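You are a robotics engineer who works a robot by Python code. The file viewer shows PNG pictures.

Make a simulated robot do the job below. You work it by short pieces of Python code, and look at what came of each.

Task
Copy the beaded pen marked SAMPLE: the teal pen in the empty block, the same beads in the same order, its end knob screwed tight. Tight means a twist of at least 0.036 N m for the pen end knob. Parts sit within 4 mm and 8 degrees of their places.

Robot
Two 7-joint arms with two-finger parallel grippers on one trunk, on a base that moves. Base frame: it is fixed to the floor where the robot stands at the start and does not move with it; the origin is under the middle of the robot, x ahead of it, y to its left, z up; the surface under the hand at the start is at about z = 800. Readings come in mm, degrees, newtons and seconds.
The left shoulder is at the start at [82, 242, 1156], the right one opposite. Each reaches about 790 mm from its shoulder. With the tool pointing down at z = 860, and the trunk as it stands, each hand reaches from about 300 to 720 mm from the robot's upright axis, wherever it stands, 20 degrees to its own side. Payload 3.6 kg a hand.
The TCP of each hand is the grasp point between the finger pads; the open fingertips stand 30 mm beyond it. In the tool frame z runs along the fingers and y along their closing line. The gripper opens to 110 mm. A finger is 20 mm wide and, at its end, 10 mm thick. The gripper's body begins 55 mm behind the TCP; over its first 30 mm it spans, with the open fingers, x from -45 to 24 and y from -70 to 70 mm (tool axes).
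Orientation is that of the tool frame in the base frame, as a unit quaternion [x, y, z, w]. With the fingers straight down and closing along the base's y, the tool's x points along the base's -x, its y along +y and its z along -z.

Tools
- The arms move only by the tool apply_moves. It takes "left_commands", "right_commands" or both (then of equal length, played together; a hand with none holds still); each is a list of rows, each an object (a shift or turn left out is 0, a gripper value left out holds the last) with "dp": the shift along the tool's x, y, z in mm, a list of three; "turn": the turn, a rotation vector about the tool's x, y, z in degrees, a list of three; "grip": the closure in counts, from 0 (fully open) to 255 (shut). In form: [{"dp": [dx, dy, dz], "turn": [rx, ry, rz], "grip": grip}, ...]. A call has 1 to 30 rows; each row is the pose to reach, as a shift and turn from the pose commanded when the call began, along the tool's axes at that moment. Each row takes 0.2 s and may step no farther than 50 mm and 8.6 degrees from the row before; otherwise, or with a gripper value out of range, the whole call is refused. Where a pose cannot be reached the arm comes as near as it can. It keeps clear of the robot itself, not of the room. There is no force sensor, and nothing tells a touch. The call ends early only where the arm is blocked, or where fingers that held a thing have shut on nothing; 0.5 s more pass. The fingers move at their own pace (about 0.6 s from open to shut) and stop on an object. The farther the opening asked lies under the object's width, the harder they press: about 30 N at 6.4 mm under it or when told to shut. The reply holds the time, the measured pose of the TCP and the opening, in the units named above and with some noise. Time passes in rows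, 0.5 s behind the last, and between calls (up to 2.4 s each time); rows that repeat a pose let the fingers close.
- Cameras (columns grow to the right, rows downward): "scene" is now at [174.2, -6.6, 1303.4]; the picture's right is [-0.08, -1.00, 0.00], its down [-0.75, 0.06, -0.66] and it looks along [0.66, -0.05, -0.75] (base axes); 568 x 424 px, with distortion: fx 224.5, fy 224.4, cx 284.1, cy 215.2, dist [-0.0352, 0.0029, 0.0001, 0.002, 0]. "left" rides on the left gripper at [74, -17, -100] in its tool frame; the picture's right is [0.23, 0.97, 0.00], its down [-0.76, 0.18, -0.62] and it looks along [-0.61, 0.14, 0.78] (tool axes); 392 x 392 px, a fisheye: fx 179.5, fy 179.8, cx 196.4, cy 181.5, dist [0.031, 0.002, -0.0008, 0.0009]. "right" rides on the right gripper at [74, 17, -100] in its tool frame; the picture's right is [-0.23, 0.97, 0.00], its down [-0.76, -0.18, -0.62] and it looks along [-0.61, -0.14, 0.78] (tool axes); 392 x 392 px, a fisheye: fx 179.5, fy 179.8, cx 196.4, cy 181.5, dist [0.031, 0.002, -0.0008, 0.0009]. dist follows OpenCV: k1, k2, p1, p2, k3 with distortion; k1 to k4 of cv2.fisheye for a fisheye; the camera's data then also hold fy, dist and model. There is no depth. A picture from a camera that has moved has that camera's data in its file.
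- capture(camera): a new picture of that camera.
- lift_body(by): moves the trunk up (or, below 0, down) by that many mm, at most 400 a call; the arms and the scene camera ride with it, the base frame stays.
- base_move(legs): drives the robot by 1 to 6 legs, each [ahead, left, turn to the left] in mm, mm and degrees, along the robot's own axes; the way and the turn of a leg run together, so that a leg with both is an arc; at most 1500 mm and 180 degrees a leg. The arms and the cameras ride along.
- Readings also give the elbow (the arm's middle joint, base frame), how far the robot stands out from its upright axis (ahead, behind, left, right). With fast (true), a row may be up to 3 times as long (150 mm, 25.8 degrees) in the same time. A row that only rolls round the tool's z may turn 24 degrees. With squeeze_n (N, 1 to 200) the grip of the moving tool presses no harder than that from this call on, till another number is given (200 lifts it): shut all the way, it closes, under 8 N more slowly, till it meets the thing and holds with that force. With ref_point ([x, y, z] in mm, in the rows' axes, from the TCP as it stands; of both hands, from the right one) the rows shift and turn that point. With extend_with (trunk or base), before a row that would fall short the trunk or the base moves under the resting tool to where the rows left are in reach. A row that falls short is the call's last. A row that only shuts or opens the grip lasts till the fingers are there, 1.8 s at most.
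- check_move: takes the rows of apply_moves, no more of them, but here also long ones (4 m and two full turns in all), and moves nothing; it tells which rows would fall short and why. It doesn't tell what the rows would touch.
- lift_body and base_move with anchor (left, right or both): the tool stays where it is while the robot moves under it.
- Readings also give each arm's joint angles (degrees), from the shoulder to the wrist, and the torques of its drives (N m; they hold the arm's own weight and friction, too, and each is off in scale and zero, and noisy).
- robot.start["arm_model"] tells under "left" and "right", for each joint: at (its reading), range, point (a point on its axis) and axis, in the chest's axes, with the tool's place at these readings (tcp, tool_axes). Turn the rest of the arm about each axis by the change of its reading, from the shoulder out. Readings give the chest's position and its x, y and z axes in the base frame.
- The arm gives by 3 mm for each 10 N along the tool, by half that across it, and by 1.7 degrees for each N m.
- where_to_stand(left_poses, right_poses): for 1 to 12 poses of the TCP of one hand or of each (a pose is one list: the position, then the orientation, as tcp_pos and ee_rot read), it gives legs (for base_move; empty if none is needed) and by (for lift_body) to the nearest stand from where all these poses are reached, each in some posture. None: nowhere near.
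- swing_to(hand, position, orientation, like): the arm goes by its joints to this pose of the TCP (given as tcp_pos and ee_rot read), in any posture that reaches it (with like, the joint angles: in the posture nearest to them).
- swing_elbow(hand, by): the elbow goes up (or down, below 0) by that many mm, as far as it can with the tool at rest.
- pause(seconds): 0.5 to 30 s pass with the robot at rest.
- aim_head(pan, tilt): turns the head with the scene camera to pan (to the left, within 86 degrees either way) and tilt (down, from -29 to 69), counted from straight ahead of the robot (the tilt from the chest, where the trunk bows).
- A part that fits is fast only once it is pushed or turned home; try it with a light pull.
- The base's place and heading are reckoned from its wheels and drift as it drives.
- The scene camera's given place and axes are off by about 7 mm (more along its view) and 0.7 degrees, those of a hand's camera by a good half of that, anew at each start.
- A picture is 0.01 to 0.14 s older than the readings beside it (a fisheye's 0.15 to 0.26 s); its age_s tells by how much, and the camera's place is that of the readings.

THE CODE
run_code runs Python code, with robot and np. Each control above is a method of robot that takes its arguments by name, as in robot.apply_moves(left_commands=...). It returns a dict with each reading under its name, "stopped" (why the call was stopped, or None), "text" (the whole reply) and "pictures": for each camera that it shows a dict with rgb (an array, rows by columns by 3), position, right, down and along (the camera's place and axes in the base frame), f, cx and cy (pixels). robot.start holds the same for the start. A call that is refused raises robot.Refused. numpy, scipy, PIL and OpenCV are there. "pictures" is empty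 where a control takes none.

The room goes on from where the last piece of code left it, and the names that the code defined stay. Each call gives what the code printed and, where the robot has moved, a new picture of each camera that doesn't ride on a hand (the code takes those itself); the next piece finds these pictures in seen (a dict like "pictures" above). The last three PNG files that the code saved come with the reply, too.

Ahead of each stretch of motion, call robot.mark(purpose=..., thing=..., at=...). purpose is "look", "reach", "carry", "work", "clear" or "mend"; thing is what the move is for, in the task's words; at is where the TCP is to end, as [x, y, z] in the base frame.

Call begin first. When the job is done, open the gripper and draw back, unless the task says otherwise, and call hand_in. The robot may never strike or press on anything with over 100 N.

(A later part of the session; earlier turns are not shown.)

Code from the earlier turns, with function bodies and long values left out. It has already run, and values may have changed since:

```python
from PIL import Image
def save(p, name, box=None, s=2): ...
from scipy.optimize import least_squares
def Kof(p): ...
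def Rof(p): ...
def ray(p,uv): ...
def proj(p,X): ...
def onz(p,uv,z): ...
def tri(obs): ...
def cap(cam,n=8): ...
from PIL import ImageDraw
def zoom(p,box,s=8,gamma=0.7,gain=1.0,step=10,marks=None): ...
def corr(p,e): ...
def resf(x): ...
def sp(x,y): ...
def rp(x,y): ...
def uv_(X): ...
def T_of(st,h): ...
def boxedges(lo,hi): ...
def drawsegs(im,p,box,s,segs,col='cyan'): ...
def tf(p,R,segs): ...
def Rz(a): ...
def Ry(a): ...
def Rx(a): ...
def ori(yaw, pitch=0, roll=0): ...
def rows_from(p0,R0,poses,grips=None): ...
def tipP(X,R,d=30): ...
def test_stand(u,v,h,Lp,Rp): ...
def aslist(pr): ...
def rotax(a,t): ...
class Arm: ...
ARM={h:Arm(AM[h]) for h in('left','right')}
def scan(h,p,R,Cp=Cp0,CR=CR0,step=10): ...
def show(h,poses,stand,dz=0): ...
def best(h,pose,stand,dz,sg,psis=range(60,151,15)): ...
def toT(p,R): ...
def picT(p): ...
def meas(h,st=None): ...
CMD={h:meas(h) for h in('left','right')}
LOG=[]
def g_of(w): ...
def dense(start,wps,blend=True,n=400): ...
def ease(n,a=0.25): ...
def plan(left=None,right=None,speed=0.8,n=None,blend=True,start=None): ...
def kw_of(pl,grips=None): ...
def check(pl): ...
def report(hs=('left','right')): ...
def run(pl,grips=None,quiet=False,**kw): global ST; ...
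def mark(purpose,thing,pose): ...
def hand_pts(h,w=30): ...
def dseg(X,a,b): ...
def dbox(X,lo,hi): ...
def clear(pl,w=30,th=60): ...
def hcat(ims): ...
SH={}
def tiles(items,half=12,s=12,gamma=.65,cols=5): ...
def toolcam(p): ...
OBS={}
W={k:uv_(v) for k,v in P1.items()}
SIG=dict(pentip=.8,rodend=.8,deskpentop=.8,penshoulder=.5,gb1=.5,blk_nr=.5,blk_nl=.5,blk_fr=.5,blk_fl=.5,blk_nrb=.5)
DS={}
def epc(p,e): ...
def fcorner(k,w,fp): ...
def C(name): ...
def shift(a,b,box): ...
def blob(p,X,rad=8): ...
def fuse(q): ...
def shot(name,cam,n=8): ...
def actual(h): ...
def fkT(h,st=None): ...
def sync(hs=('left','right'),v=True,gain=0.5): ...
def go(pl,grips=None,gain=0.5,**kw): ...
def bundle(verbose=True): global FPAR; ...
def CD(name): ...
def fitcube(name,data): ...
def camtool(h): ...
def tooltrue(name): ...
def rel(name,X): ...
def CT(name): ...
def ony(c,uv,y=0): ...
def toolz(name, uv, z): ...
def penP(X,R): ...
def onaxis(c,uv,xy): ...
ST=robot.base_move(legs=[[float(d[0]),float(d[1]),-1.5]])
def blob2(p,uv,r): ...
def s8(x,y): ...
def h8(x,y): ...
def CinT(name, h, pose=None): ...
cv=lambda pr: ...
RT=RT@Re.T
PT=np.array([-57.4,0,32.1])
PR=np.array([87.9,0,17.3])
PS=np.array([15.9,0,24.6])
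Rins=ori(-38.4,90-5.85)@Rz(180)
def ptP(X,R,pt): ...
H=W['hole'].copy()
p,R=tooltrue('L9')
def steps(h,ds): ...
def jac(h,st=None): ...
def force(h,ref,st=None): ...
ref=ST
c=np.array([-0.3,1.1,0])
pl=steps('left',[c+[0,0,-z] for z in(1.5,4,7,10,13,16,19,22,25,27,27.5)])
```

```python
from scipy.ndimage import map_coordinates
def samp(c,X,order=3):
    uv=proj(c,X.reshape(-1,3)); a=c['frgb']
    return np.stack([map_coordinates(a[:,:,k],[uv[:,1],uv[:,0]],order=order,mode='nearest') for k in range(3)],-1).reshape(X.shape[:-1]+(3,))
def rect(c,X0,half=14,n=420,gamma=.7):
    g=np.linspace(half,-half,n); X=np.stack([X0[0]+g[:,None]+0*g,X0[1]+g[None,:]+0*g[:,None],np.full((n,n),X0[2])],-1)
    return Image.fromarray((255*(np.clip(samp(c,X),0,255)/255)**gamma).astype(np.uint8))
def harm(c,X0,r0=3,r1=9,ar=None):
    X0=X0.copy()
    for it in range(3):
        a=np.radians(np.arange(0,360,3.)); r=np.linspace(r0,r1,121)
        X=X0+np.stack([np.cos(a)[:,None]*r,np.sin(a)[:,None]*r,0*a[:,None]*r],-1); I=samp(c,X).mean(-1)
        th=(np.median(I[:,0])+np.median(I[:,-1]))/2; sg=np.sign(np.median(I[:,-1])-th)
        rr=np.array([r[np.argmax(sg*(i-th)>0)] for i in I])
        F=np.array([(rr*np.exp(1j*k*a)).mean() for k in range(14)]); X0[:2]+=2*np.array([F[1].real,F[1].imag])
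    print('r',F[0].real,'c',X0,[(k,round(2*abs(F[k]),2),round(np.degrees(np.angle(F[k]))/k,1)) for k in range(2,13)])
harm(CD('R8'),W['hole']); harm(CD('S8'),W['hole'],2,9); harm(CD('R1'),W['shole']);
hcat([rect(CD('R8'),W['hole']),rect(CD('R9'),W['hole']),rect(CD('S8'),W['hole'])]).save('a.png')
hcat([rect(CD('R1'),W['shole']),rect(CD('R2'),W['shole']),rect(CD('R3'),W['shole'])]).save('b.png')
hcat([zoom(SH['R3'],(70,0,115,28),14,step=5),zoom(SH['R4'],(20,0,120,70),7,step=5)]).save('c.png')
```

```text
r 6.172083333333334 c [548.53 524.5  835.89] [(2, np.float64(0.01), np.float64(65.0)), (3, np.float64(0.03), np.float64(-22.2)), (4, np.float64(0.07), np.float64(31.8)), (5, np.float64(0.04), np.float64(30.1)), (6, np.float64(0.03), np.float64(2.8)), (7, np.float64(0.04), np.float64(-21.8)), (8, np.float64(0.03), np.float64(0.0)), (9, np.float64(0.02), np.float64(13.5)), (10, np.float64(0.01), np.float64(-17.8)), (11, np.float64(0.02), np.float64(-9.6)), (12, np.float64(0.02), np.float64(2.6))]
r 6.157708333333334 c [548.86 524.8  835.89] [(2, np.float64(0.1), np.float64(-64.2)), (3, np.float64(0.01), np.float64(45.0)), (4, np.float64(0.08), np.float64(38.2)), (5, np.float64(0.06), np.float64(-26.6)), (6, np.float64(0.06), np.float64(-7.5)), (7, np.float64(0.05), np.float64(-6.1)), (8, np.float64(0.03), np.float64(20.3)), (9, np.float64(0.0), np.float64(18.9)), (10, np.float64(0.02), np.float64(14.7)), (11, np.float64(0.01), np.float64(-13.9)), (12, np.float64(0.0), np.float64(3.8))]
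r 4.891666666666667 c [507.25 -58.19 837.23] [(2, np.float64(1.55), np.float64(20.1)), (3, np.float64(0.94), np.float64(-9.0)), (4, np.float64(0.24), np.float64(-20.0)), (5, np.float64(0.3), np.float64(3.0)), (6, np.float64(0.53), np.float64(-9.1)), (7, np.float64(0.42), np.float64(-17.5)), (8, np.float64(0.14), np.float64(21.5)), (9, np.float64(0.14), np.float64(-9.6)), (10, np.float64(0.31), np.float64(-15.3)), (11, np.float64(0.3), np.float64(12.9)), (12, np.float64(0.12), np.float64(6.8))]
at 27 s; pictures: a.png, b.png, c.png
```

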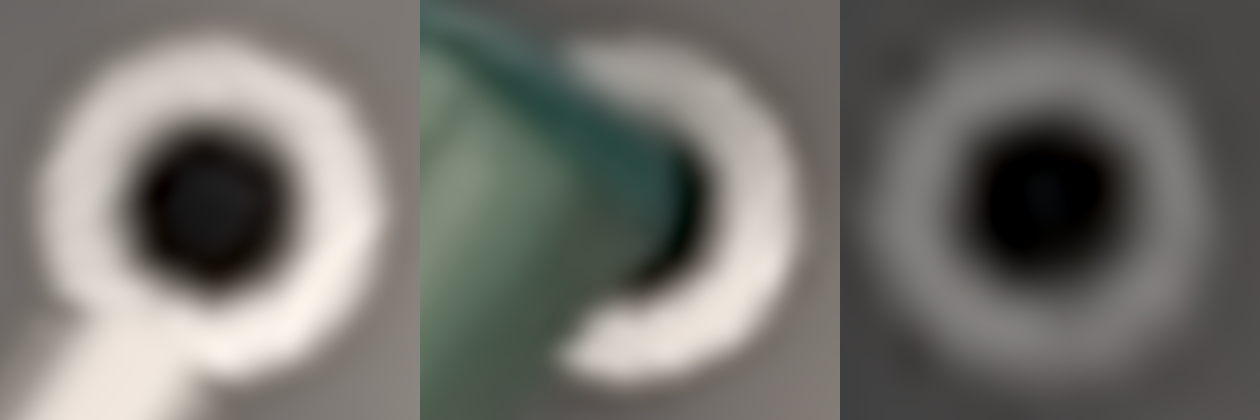

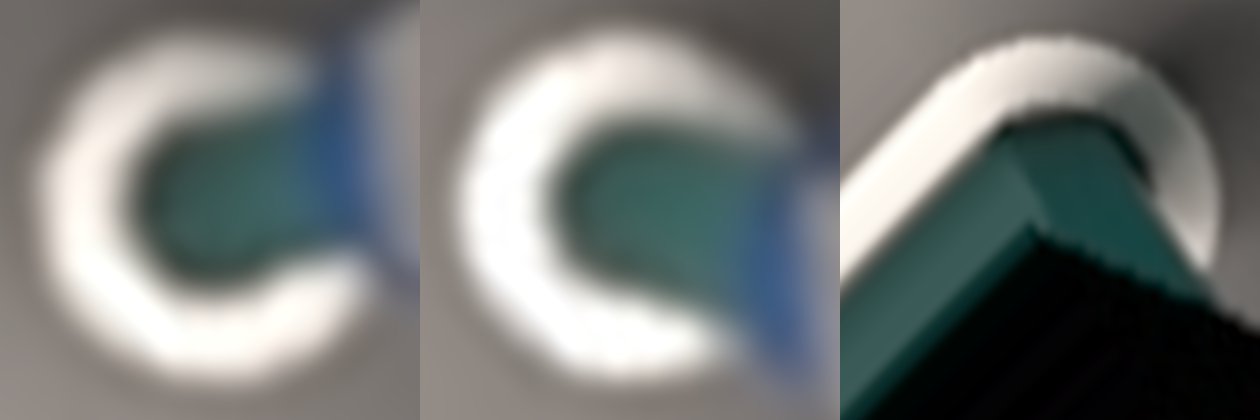

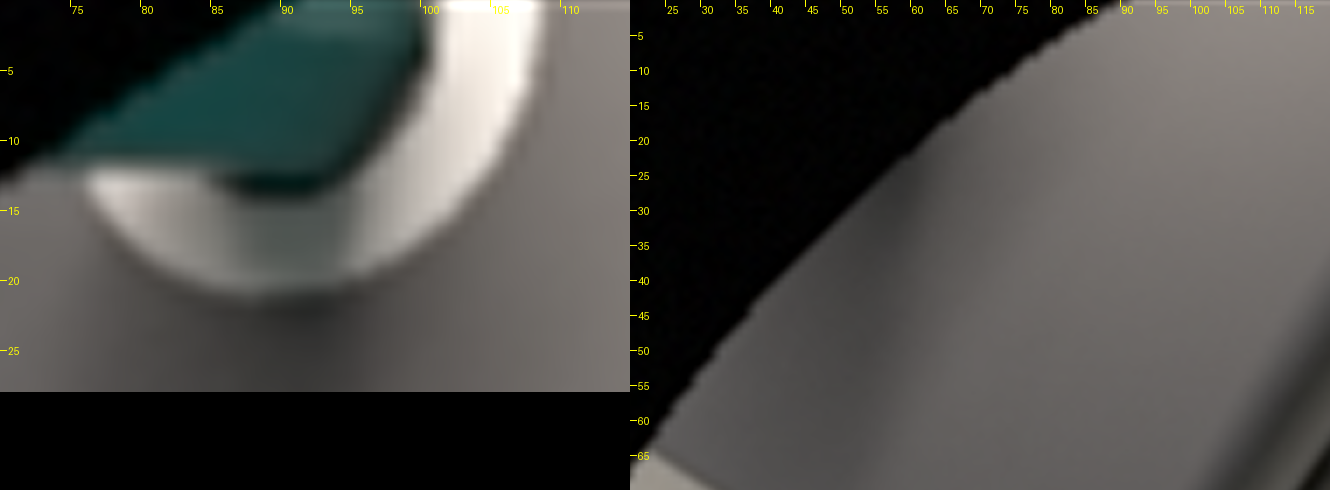

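```python
def edgefit(c,X0,angs,rnom,dr=2.5,hexa=None,chan=None):
    # edge points along radii in the horizontal plane through X0
    a=np.radians(angs); r=np.linspace(rnom-dr,rnom+dr,101)
    X=X0+np.stack([np.cos(a)[:,None]*r,np.sin(a)[:,None]*r,0*a[:,None]*r],-1); I=samp(c,X)
    G=np.linalg.norm(np.gradient(I,axis=1),axis=-1); G=G**4; rr=(G*r).sum(1)/G.sum(1)
    return X0[:2]+np.c_[np.cos(a),np.sin(a)]*rr[:,None]
def circ(P,r=None):
    f=lambda x:np.linalg.norm(P-x[:2],axis=1)-(r if r else x[2])
    s=least_squares(f,np.r_[P.mean(0),8] if r is None else P.mean(0),loss='soft_l1',f_scale=.2); return s.x,np.std(s.fun)
for s,an in(('R8',np.r_[-170:90:6]),('S8',np.r_[0:360:6]),('R10',np.r_[-150:30:5]),('S10',np.r_[-240:-50:6])):
    P=edgefit(C(s),W['hole'],an,11.6); print(s,circ(P),least_squares(lambda x:np.linalg.norm(P-x,axis=1)-11.6,W['hole'][:2]).x)
p,R=toolcam(SH['L10']); shp=p+R@PS; rtp=p+R@PR; print(shp,rtp)
hcat([rect(C('R10'),W['hole']),rect(C('R10'),np.r_[W['hole'][:2],896.5]),rect(C('R10'),np.r_[W['hole'][:2],967.5])]).save('a.png')
hcat([rect(C('S10'),W['hole']),rect(C('S10'),np.r_[W['hole'][:2],896.5]),rect(C('S10'),np.r_[W['hole'][:2],967.5])]).save('b.png')
print(C('R10')['position'],C('S10')['position'])
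```

```text
R8 (array([548.98, 523.15,  11.11]), np.float64(0.1435235609940613)) [548.7  523.37]
S8 (array([548.69, 525.4 ,  11.1 ]), np.float64(0.17304460455466397)) [548.68 525.46]
R10 (array([548.96, 525.58,  10.97]), np.float64(0.12546657412491916)) [548.6  526.31]
S10 (array([548.43, 525.05,  10.79]), np.float64(0.1417387035465572)) [549.3  525.61]
[546.92 526.54 896.46] [544.98 527.02 968.8 ]
[ 519.9   458.33 1083.6 ] [ 249.62  433.54 1302.5 ]
at 27 s; pictures: a.png, b.png
```

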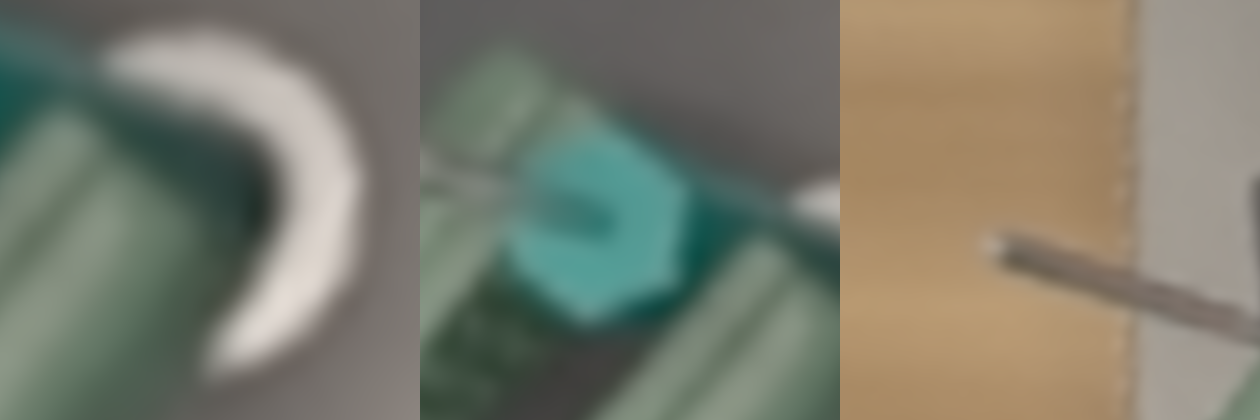

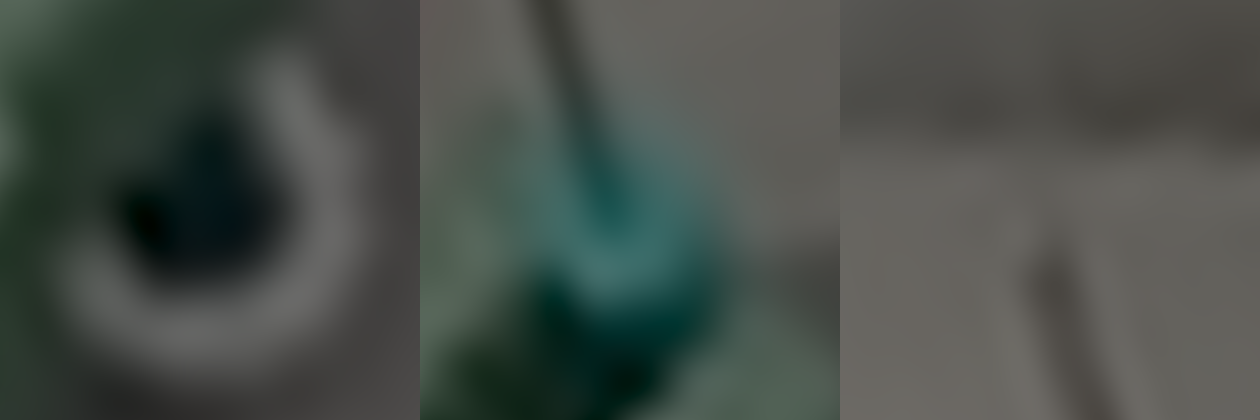

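```python
mark('work','teal pen into the empty block',ptP(H+[0,0,-29],Rins,PT))
ds=[(0,0,5),(-0.1,-0.3,10.2),(-0.2,-0.6,9.8),(-0.2,-0.6,8.4)]
N=14
for i in range(1,N+1):
    a=np.radians(-108+i*52); r=0.6+0.9*i/N
    ds.append((-0.1+r*np.cos(a),-0.2+r*np.sin(a),8.4-0.5*i/N))
ds+=[(-0.1,-0.2,7.2),(-0.1,-0.2,6.5)]
go(steps('left',ds),gain=0); print('F',force('left',ref))
shot('R11','right'); shot('L11','left'); shot('S11','scene')
hcat([zoom(SH['R11'],(195,0,325,90),7,step=5),zoom(SH['S11'],(255,210,300,270),11,step=5)]).save('a.png')
print('pen in hand shift',shift(SH['L9'],SH['L11'],(190,131,210,150)))
print('block shift',shift(SH['R10'],SH['R11'],(222,55,245,76)),'pink',shift(SH['R10'],SH['R11'],(275,70,295,90)))
```

```text
left tip [550.76 524.2  879.03] err [0.42 0.43 2.11] [-0.02 -0.35  0.1 ] fk tip [550.   523.65 880.52] w 11.3 
   q [78.1, 35.7, -113.4, 106.7, -61.2, -36.1, -34.2] tq [10.23, 0.88, 4.37, 2.63, 0.08, 0.0, 0.06]
t 30.7 stopped None chest [272.9, 322.7, 1160.5]
F [-1.1  -0.23 -4.26]
pen in hand shift [-0.03 -0.2 ]
block shift [-0.42 -1.54] pink [ 0.27 -0.64]
at 31 s; pictures: scene, a.png
```

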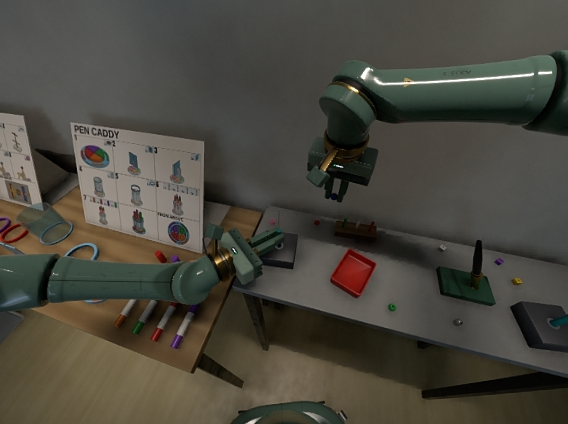

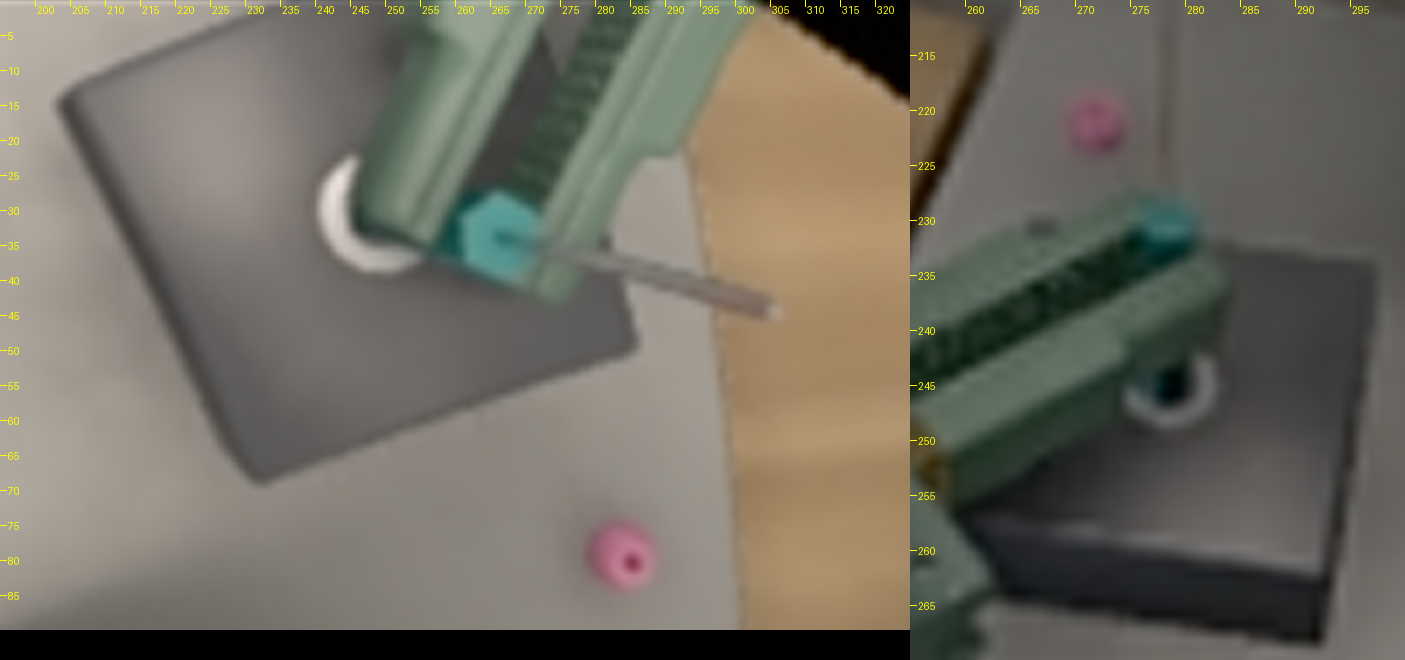

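```python
def hexfit(c,X0,yaw,apo=5.6):
    X0=X0.copy()
    for it in range(4):
        A=[];b=[]
        for k in range(6):
            n=Rz(yaw+60*k)@[1,0,0.]; t=np.cross([0,0,1],n); r=np.linspace(apo-2.2,apo+2.2,89)
            X=X0+r[None,:,None]*n+np.array([-1.8,-.9,0,.9,1.8])[:,None,None]*t
            I=samp(c,X).mean(0); G=np.linalg.norm(np.gradient(I,axis=0),axis=-1)**4; A.append([n[0],n[1],1]); b.append((G*r).sum()/G.sum())
        x=np.linalg.lstsq(np.array(A),np.array(b),rcond=None)[0]; X0[:2]+=x[:2]
    return X0,np.round(b,2)
for s,z in(('10',896.5),('11',895.5)):
    print(s,'ringR',circ(edgefit(C('R'+s),W['hole'],np.r_[-150:25:5],11.1),11.1),'hexR',hexfit(C('R'+s),np.array([547.5,526,z]),-38.4))
    print(s,'ringS',circ(edgefit(C('S'+s),W['hole'],np.r_[-240:-50:6],11.1),11.1),'pinkR',onz(C('R'+s),blob(C('R'+s),W['pink'],9),806.5))
p,R=toolcam(SH['L11']); print(p+R@PS,p+R@PR)
hcat([rect(C('R11'),W['hole']),rect(C('R11'),np.r_[W['hole'][:2],895.5]),rect(C('R11'),np.r_[W['hole'][:2],966.5])]).save('a.png')
hcat([rect(C('S11'),W['hole']),rect(C('S11'),np.r_[W['hole'][:2],895.5]),rect(C('S11'),np.r_[W['hole'][:2],966.5])]).save('b.png')
hcat([rect(CD('L1'),np.array([660,232.5,805.5]),gamma=.9),rect(CD('L2'),np.array([660,232.5,805.5]),gamma=.9),zoom(SH['S4'],(260,200,281,221),20,step=5)]).save('c.png')
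```

```text
10 ringR (array([548.91, 525.77]), np.float64(0.16425911106074825)) hexR (array([547.59, 526.65, 896.5 ]), array([5.66, 5.94, 5.33, 5.86, 5.74, 5.53]))
10 ringS (array([548.8 , 525.25]), np.float64(0.20161642467913796)) pinkR [639.25 572.11 806.5 ]
11 ringR (array([548.6 , 524.81]), np.float64(0.09496077512194913)) hexR (array([549.48, 524.62, 895.5 ]), array([5.63, 6.17, 5.33, 5.92, 5.87, 5.62]))
11 ringS (array([548.12, 525.33]), np.float64(0.2644112061643808)) pinkR [639.71 571.13 806.5 ]
[547.73 526.54 895.38] [547.38 526.57 967.75]
at 31 s; pictures: a.png, b.png, c.png
```

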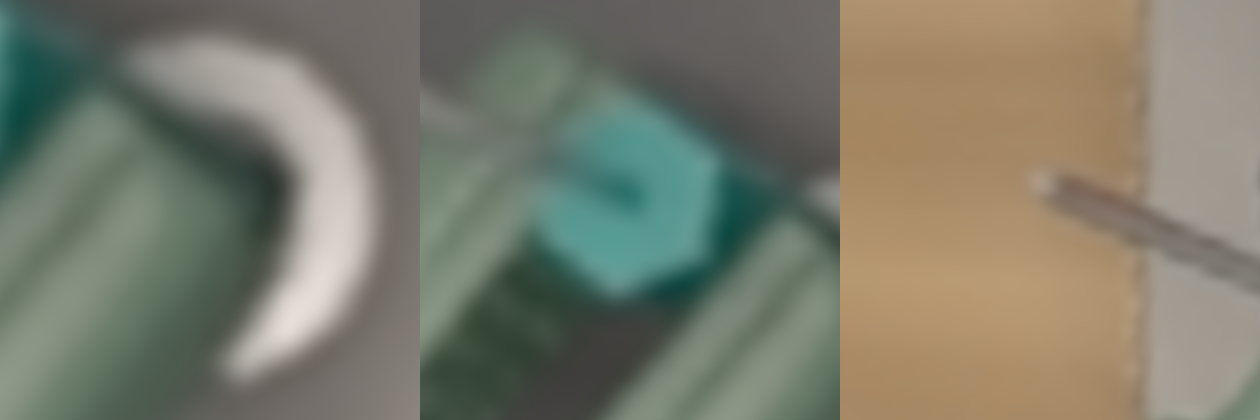

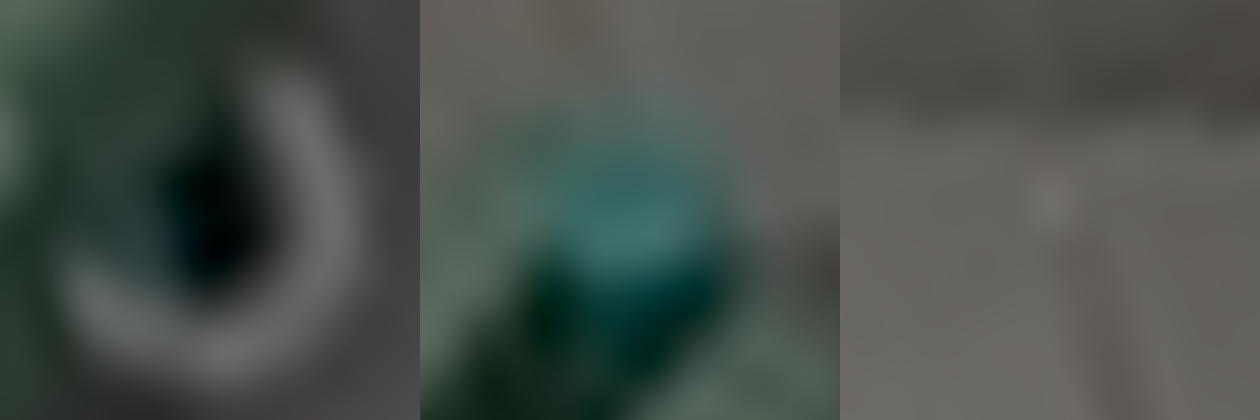

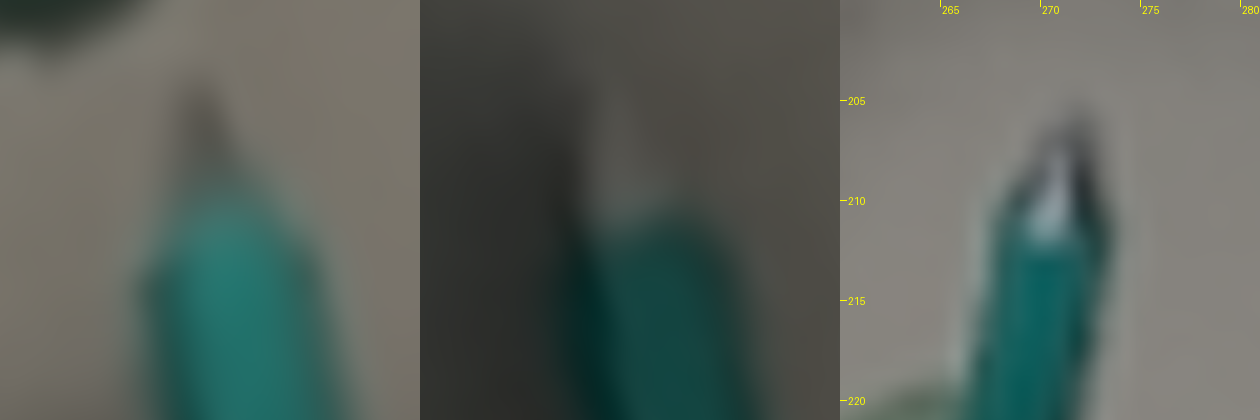

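```python
def wrench(h,ref,st=None):
    st=st or ST; Jv,Jw=jac(h,st); d=np.array(st[h+'_joint torques'])-np.array(ref[h+'_joint torques']); w=1/np.array([.5,.5,.3,.3,.1,.1,.05])
    return np.linalg.lstsq(np.c_[Jv,Jw]*w[:,None],d*w,rcond=None)[0]
print(wrench('left',ref,SH['L10']['st']),wrench('left',ref))
go(steps('left',[(-0.5,0.1,-1),(-0.7,0.2,-2.5),(-0.7,0.2,-4),(-0.7,0.2,-5),(-0.7,0.2,-5.2)]),gain=0); print('F',force('left',ref),wrench('left',ref))
shot('R12','right'); shot('L12','left'); shot('S12','scene')
hcat([zoom(SH['R12'],(195,0,325,90),7,step=5),zoom(SH['S12'],(255,210,300,270),11,step=5)]).save('a.png')
print('pen in hand shift',shift(SH['L9'],SH['L12'],(190,131,210,150)))
print('block shift',shift(SH['R11'],SH['R12'],(222,55,245,76)),'pink',shift(SH['R11'],SH['R12'],(275,70,295,90)))
```

```text
[  3.7   -3.89 -22.73  -0.28  -0.07  -0.22] [-1.93  0.3  -2.87  0.12  0.28  0.05]
left tip [551.06 524.57 878.21] err [1.42 0.61 6.49] [-0.32 -1.14  0.11] fk tip [550.94 524.86 878.7 ] w 11.3 
   q [77.3, 35.7, -113.0, 106.1, -63.0, -36.5, -33.0] tq [6.44, 1.78, -0.31, 1.17, 0.85, 1.74, 0.04]
t 31.8 stopped None chest [273.6, 323.0, 1159.5]
F [ -1.43  -0.82 -14.56] [ -3.24   0.15 -11.32   0.46   0.67   0.17]
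pen in hand shift [ 0.11 -0.14]
block shift [0.4  0.23] pink [0.22 0.06]
at 32 s; pictures: scene, a.png
```

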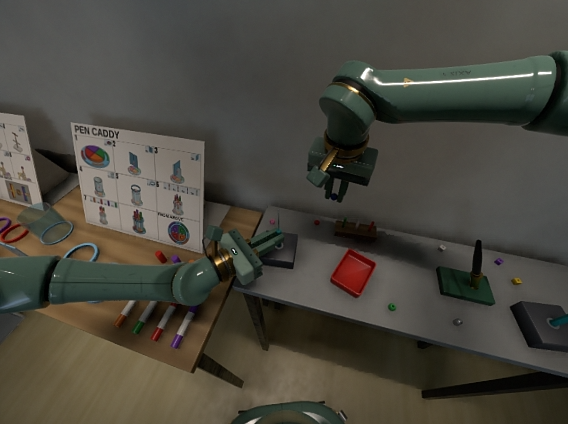

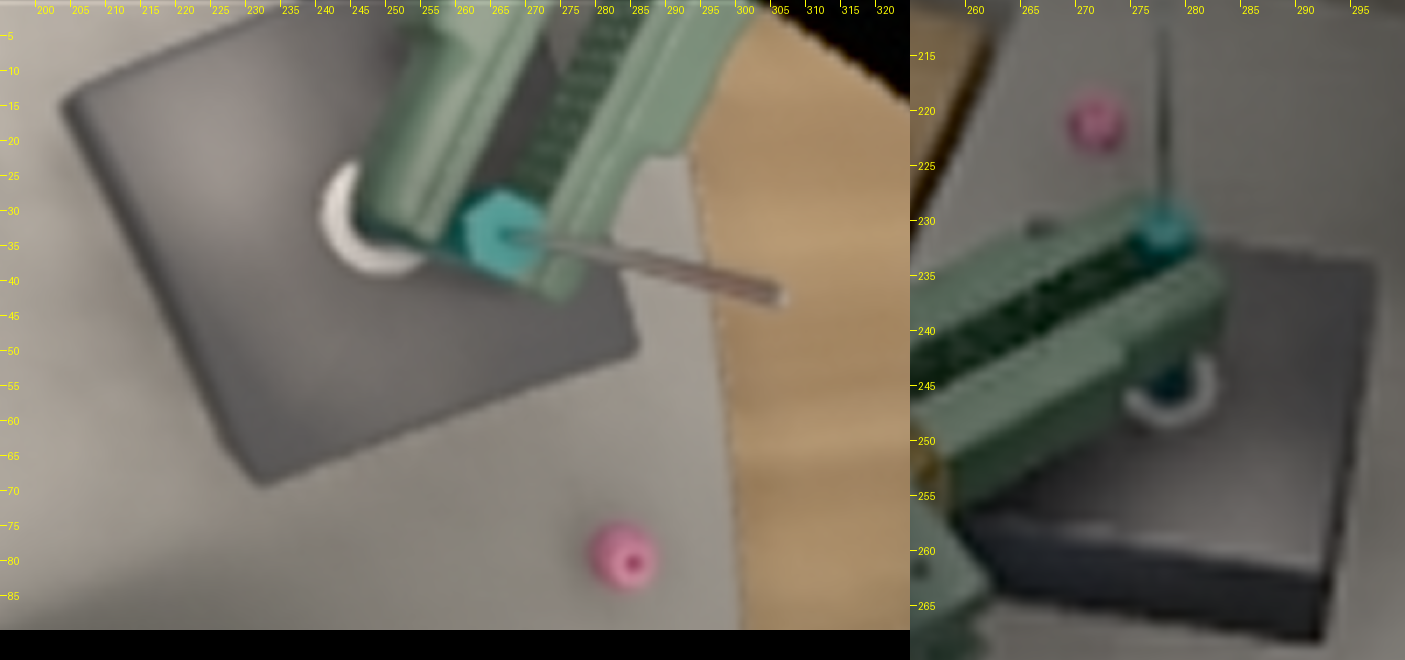

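```python
def rectm(c,X0,half,n,gamma=.7,pts=None):
    im=rect(c,X0,half,n,gamma); d=ImageDraw.Draw(im)
    d.line([(n/2-5,n/2),(n/2+5,n/2)],fill='red'); d.line([(n/2,n/2-5),(n/2,n/2+5)],fill='red'); return im
hcat([rectm(CD('R1'),W['shole']-[0,0,1.5],60,600),rectm(C('R11'),W['hole']-[0,0,1.5],60,600)]).save('a.png')
hcat([rectm(CD('R3'),W['shole'],14,700,gamma=.55),rectm(CD('R8'),W['hole'],14,700,gamma=.35)]).save('b.png')
hcat([zoom(SH['L6'],(85,38,110,80),20,step=5,gamma=.6,gain=1.6),zoom(SH['S2'],(360,250,390,280),20,step=5,gamma=.6,gain=1.6)]).save('c.png')
print(np.round(SH['R8']['frgb'][1:13,246:259].mean(2)).astype(int))
for s,z in(('10',896.5),('11',896.5),('12',896.5)):
    a=circ(edgefit(C('R'+s),W['hole'],np.r_[-150:25:5],11.1),11.1)[0]; b=hexfit(C('R'+s),np.array([547.5,526,z]),-38.4)[0]; print(s,a,b,b[:2]-a)
```

```text
[[ 95 156 215 227 225 219 210 208 201 190 168 113  76]
 [150 212 235 227 209 197 176 184 193 196 193 171 110]
 [213 235 228 183 118  96  84  88 107 160 188 188 158]
 [230 233 194 115  40  15  15  12  34  92 149 188 181]
 [232 226 143  57   9   5   6   4   5  35 103 178 188]
 [230 220 124  37   5   9   9   8   4   7  74 163 187]
 [228 220 130  42   8  10  11  10   6   5  60 143 185]
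 [225 223 167  76  17  12  13  11   7  16  71 146 186]
 [214 225 203 128  51  15  11  10  11  39 102 165 185]
 [172 212 215 190 121  70  52  53  66 105 154 184 182]
 [116 171 205 207 191 155 132 132 148 179 187 184 159]
 [ 91 115 164 195 201 195 189 189 188 190 183 163 120]]
10 [548.91 525.77] [547.59 526.65 896.5 ] [-1.32  0.88]
11 [548.6  524.81] [549.33 524.26 896.5 ] [ 0.73 -0.54]
12 [548.81 525.89] [548.68 525.64 896.5 ] [-0.13 -0.25]
at 32 s; pictures: a.png, b.png, c.png
```

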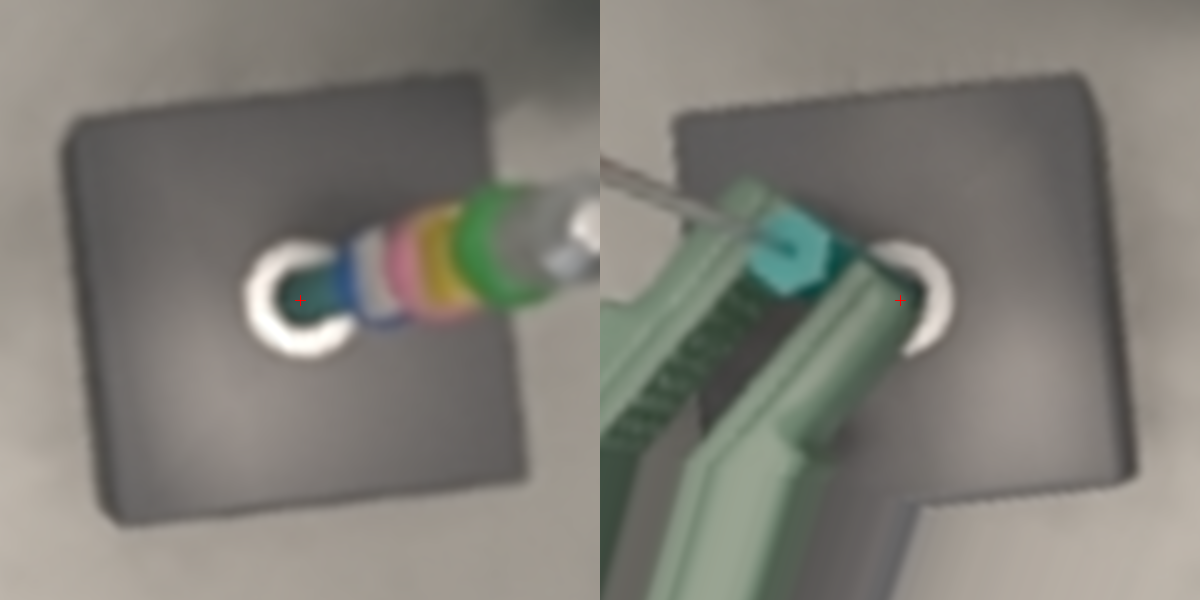

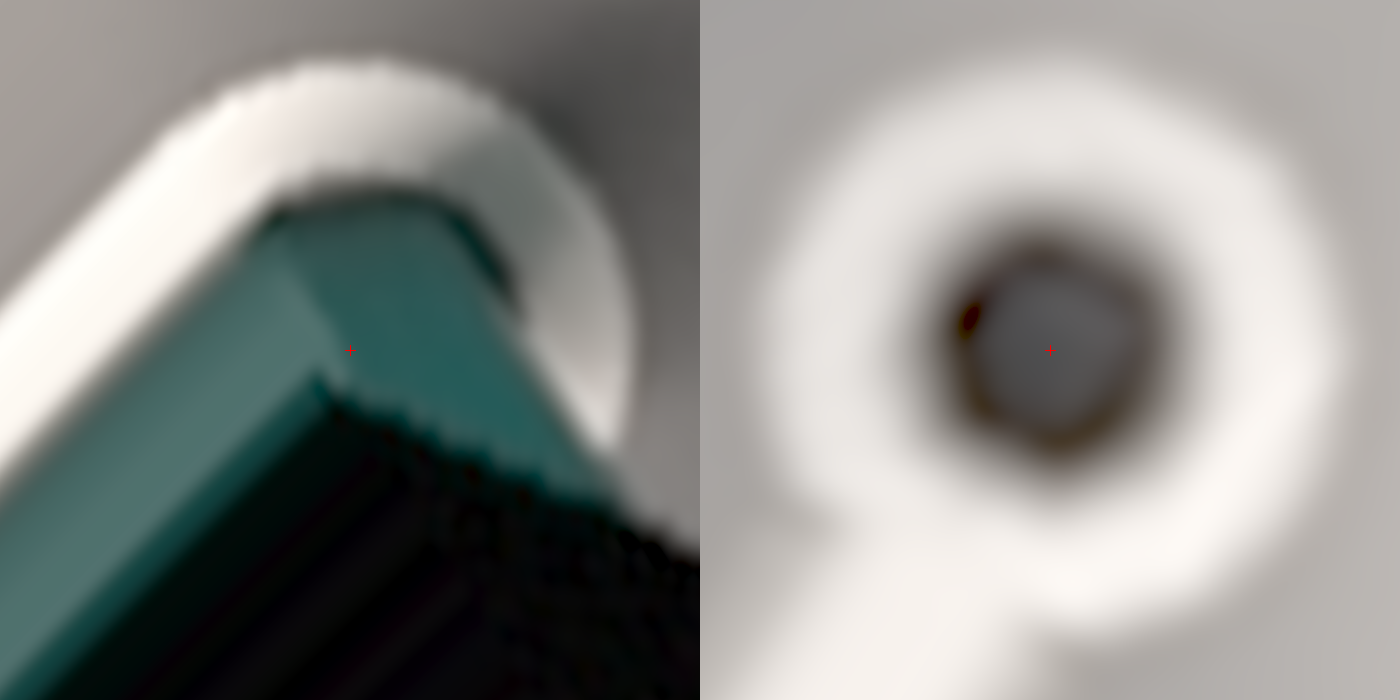

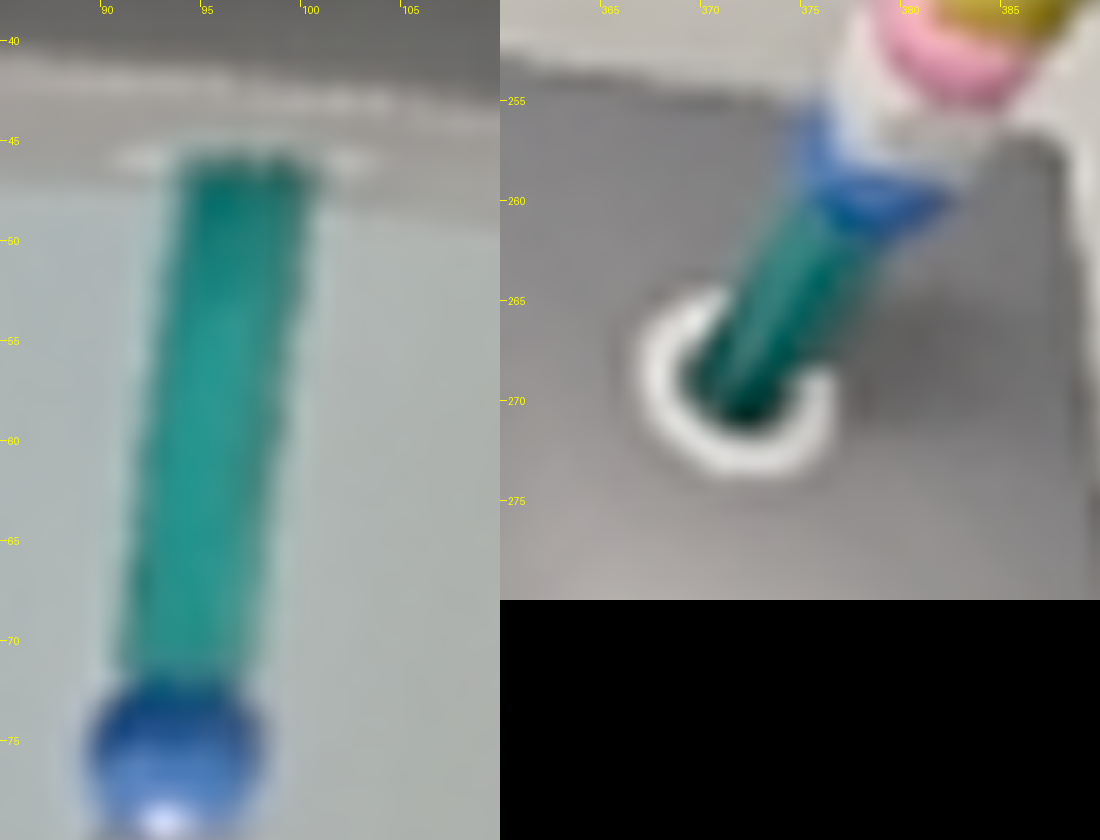

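```python
p0,R0_=CMD['left']; piv=p0+R0_@(PS+(PT-PS)*0.82)
def about(p0,R0_,piv,Rw,d=(0,0,0)): return (piv+Rw@(p0-piv)+np.array(d,float),Rw@R0_)
pl={'left':[about(p0,R0_,piv,Rz(-15.3*a),(0.3,0.1,dz)) for a,dz in zip((0.05,.17,.32,.47,.62,.77,.9,.98,1,1),(3,3.5,3.5,3.5,3.3,3,3,2.8,2.5,2.4))]}
clear(pl,12); check(pl)
go(pl,gain=0); print('F',force('left',ref),wrench('left',ref))
shot('R13','right'); shot('L13','left'); shot('S13','scene')
hcat([zoom(SH['R13'],(195,0,325,90),7,step=5),zoom(SH['S13'],(255,210,300,270),11,step=5)]).save('a.png')
print('pen in hand shift',shift(SH['L9'],SH['L13'],(190,131,210,150)))
print('block shift',shift(SH['R12'],SH['R13'],(222,55,245,76)),shift(SH['R12'],SH['R13'],(198,5,220,28)),'pink',shift(SH['R12'],SH['R13'],(275,70,295,90)))
```

```text
left 10 clear {'block': (23.2, 9), 'sign': (37.8, 8)}
every row is in reach
left tip [549.77 523.14 877.49] err [ 0.53 -0.23  3.36] [-0.48 -0.37 -0.08] fk tip [550.78 524.47 877.47] w 10.7 
   q [87.0, 32.5, -122.6, 96.2, -101.1, -36.7, 10.9] tq [9.78, 1.44, 3.06, 1.04, 0.13, 0.51, -0.05]
t 34.3 stopped None chest [274.0, 322.9, 1159.3]
F [ 1.42  1.63 -7.15] [ 0.58  0.61 -7.87 -0.16 -0.21  0.56]
pen in hand shift [ 0.71 -0.03]
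block shift [-0.11 -0.05] [-0.14 -0.04] pink [-0.06 -0.04]
at 34 s; pictures: scene, a.png
```

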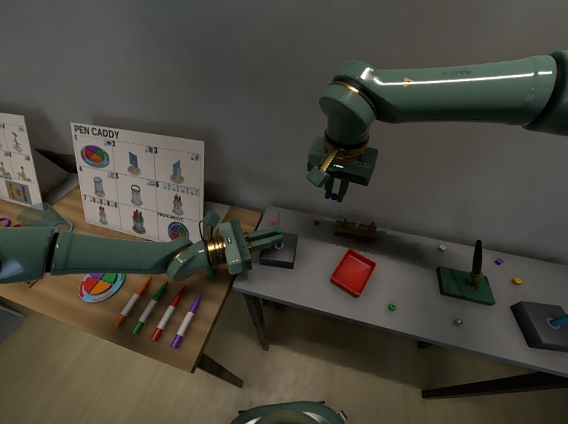

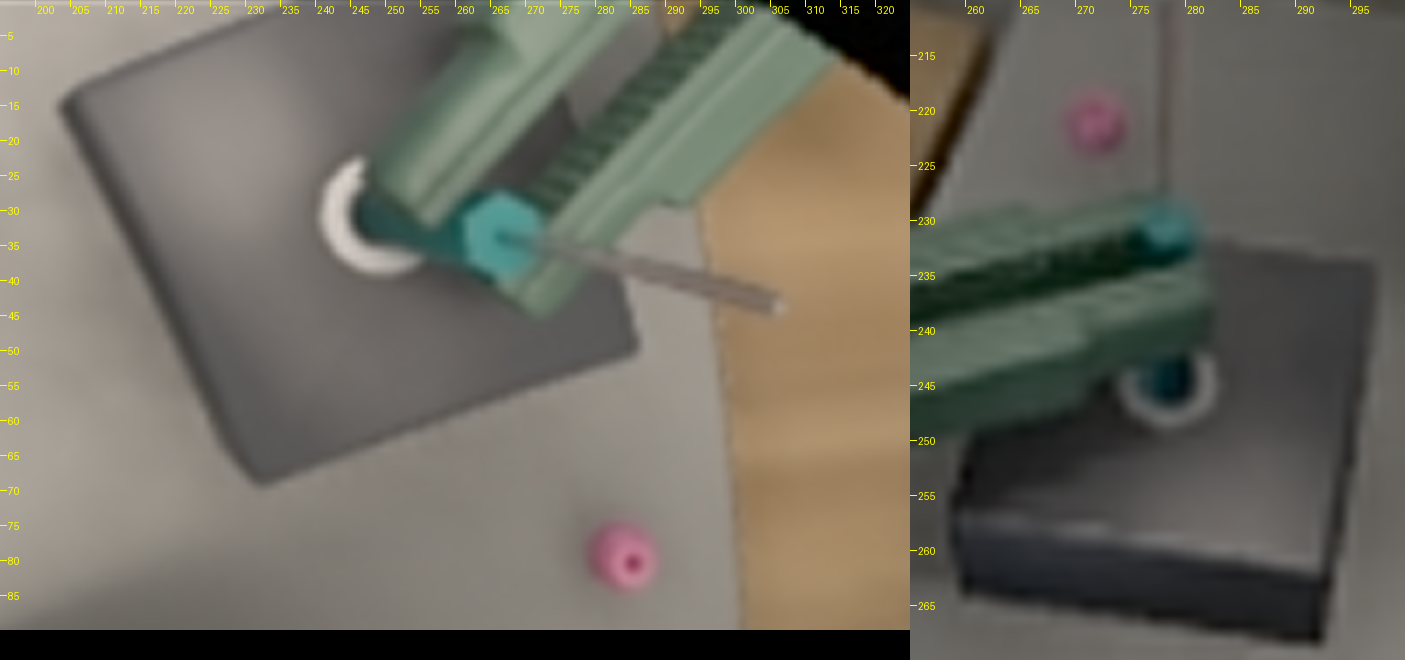

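```python
hcat([rectm(C('R'+s),np.r_[W['hole'][:2],895],16,460) for s in('9','12','13')][1:]+[rectm(C('R13'),W['hole'],16,460,gamma=.5)]).save('a.png')
hcat([zoom(SH['L'+s],(180,125,220,165),11.5,step=5) for s in('9','12','13')]).save('b.png')
for s in('10','11','12','13'):
    a=circ(edgefit(C('R'+s),W['hole'],np.r_[-150:25:5],11.1),11.1)[0]; b=hexfit(C('R'+s),np.array([547.5,526,896.5]),-38.4)[0]; print(s,a,b,b[:2]-a)
zoom(SH['L13'],(0,0,392,280),3.3,step=20).save('c.png')
for r,c in LOG[-5:]: print(r['left_tcp_pos'],r['left_grip_width'],r['robot x, y, heading'],r['chest axes'][0])
```

```text
10 [548.91 525.77] [547.59 526.65 896.5 ] [-1.32  0.88]
11 [548.6  524.81] [549.33 524.26 896.5 ] [ 0.73 -0.54]
12 [548.81 525.89] [548.68 525.64 896.5 ] [-0.13 -0.25]
13 [548.97 525.62] [549.48 525.6  896.5 ] [ 0.5  -0.02]
[692.9, 307.8, 900.0] 11.3 [216.4, 321.9, -1.5] [0.9845, -0.0242, -0.1735]
[693.9, 308.2, 882.8] 11.3 [216.4, 321.9, -1.5] [0.9849, -0.0242, -0.1717]
[694.2, 308.3, 882.0] 11.3 [216.4, 321.9, -1.5] [0.9846, -0.0242, -0.173]
[695.3, 308.3, 881.2] 11.3 [216.4, 321.9, -1.5] [0.9848, -0.0242, -0.1723]
[700.3, 311.5, 880.0] 10.7 [216.4, 321.9, -1.5] [0.9847, -0.0242, -0.1727]
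at 34 s; pictures: a.png, b.png, c.png
```

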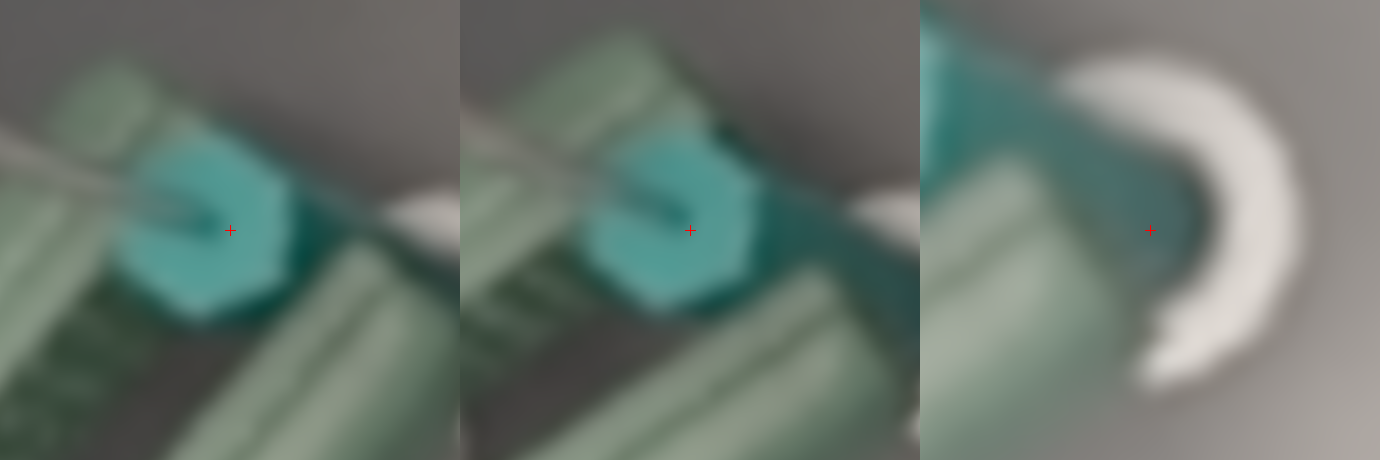

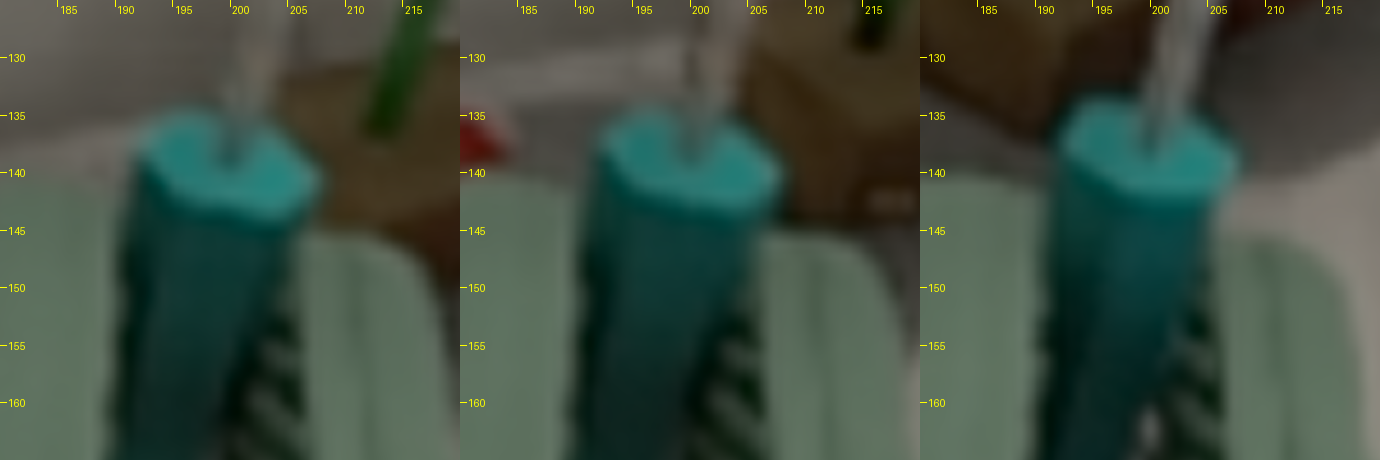

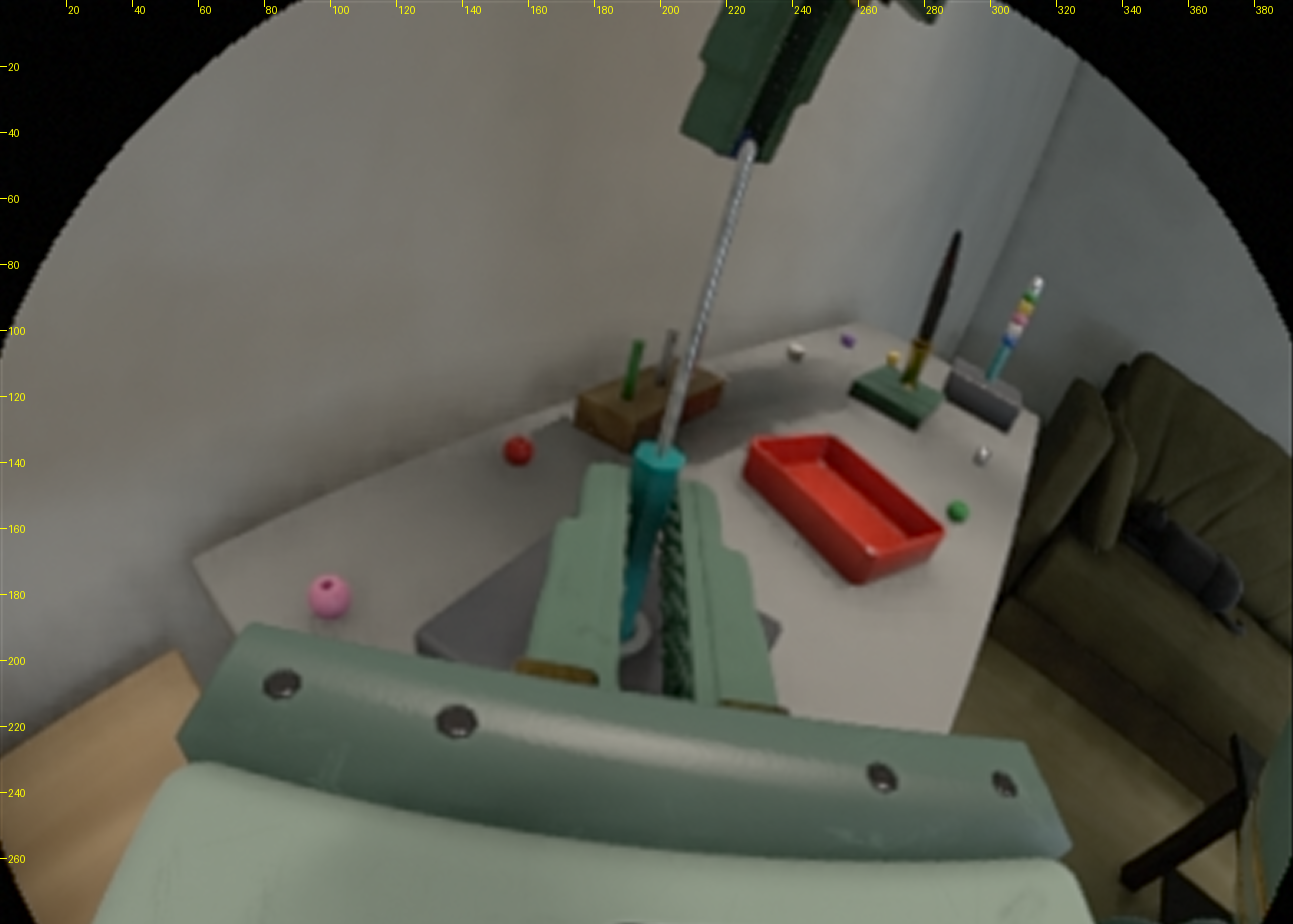

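```python
go(steps('left',[(0,0,2.5),(0,0,5),(0,0,6.5),(0,0,6.8),(0,0,6.8)]),gain=0); print('F vs 13',force('left',SH['L13']['st']))
shot('R14','right'); shot('L14','left'); shot('S14','scene')
hcat([zoom(SH['R14'],(195,0,325,90),7,step=5),zoom(SH['S14'],(255,210,300,270),11,step=5)]).save('a.png')
print('pen in hand shift',shift(SH['L13'],SH['L14'],(190,131,210,150)))
print('block shift',shift(SH['R13'],SH['R14'],(222,55,245,76)),shift(SH['R13'],SH['R14'],(198,5,220,28)),'pink',shift(SH['R13'],SH['R14'],(275,70,295,90)),'scene',shift(SH['S13'],SH['S14'],(283,255,300,272)))
hcat([zoom(SH['L'+s],(178,175,208,205),12,step=5,gamma=.55) for s in('11','12','13','14')]).save('b.png')
hcat([rectm(C('R14'),np.r_[W['hole'][:2],898],16,460),rectm(C('R14'),np.r_[W['hole'][:2],969],16,460),rectm(C('R14'),W['hole'],16,460,gamma=.5)]).save('c.png')
```

```text
left tip [549.22 523.89 880.8 ] err [-0.01  0.52 -0.13] [-0.07  0.04 -0.08] fk tip [548.94 523.62 882.18] w 10.2 
   q [87.7, 32.9, -122.5, 97.3, -101.0, -35.7, 10.5] tq [13.36, 0.14, 6.2, 1.48, 0.11, -0.9, 0.07]
t 35.6 stopped None chest [273.8, 323.2, 1159.7]
F vs 13 [ 0.93 -0.71  7.22]
pen in hand shift [-0.05  0.19]
block shift [-0.13 -0.41] [-0.03 -0.16] pink [-0.15 -0.25] scene [0.03 0.18]
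at 36 s; pictures: scene, a.png, b.png, c.png
```

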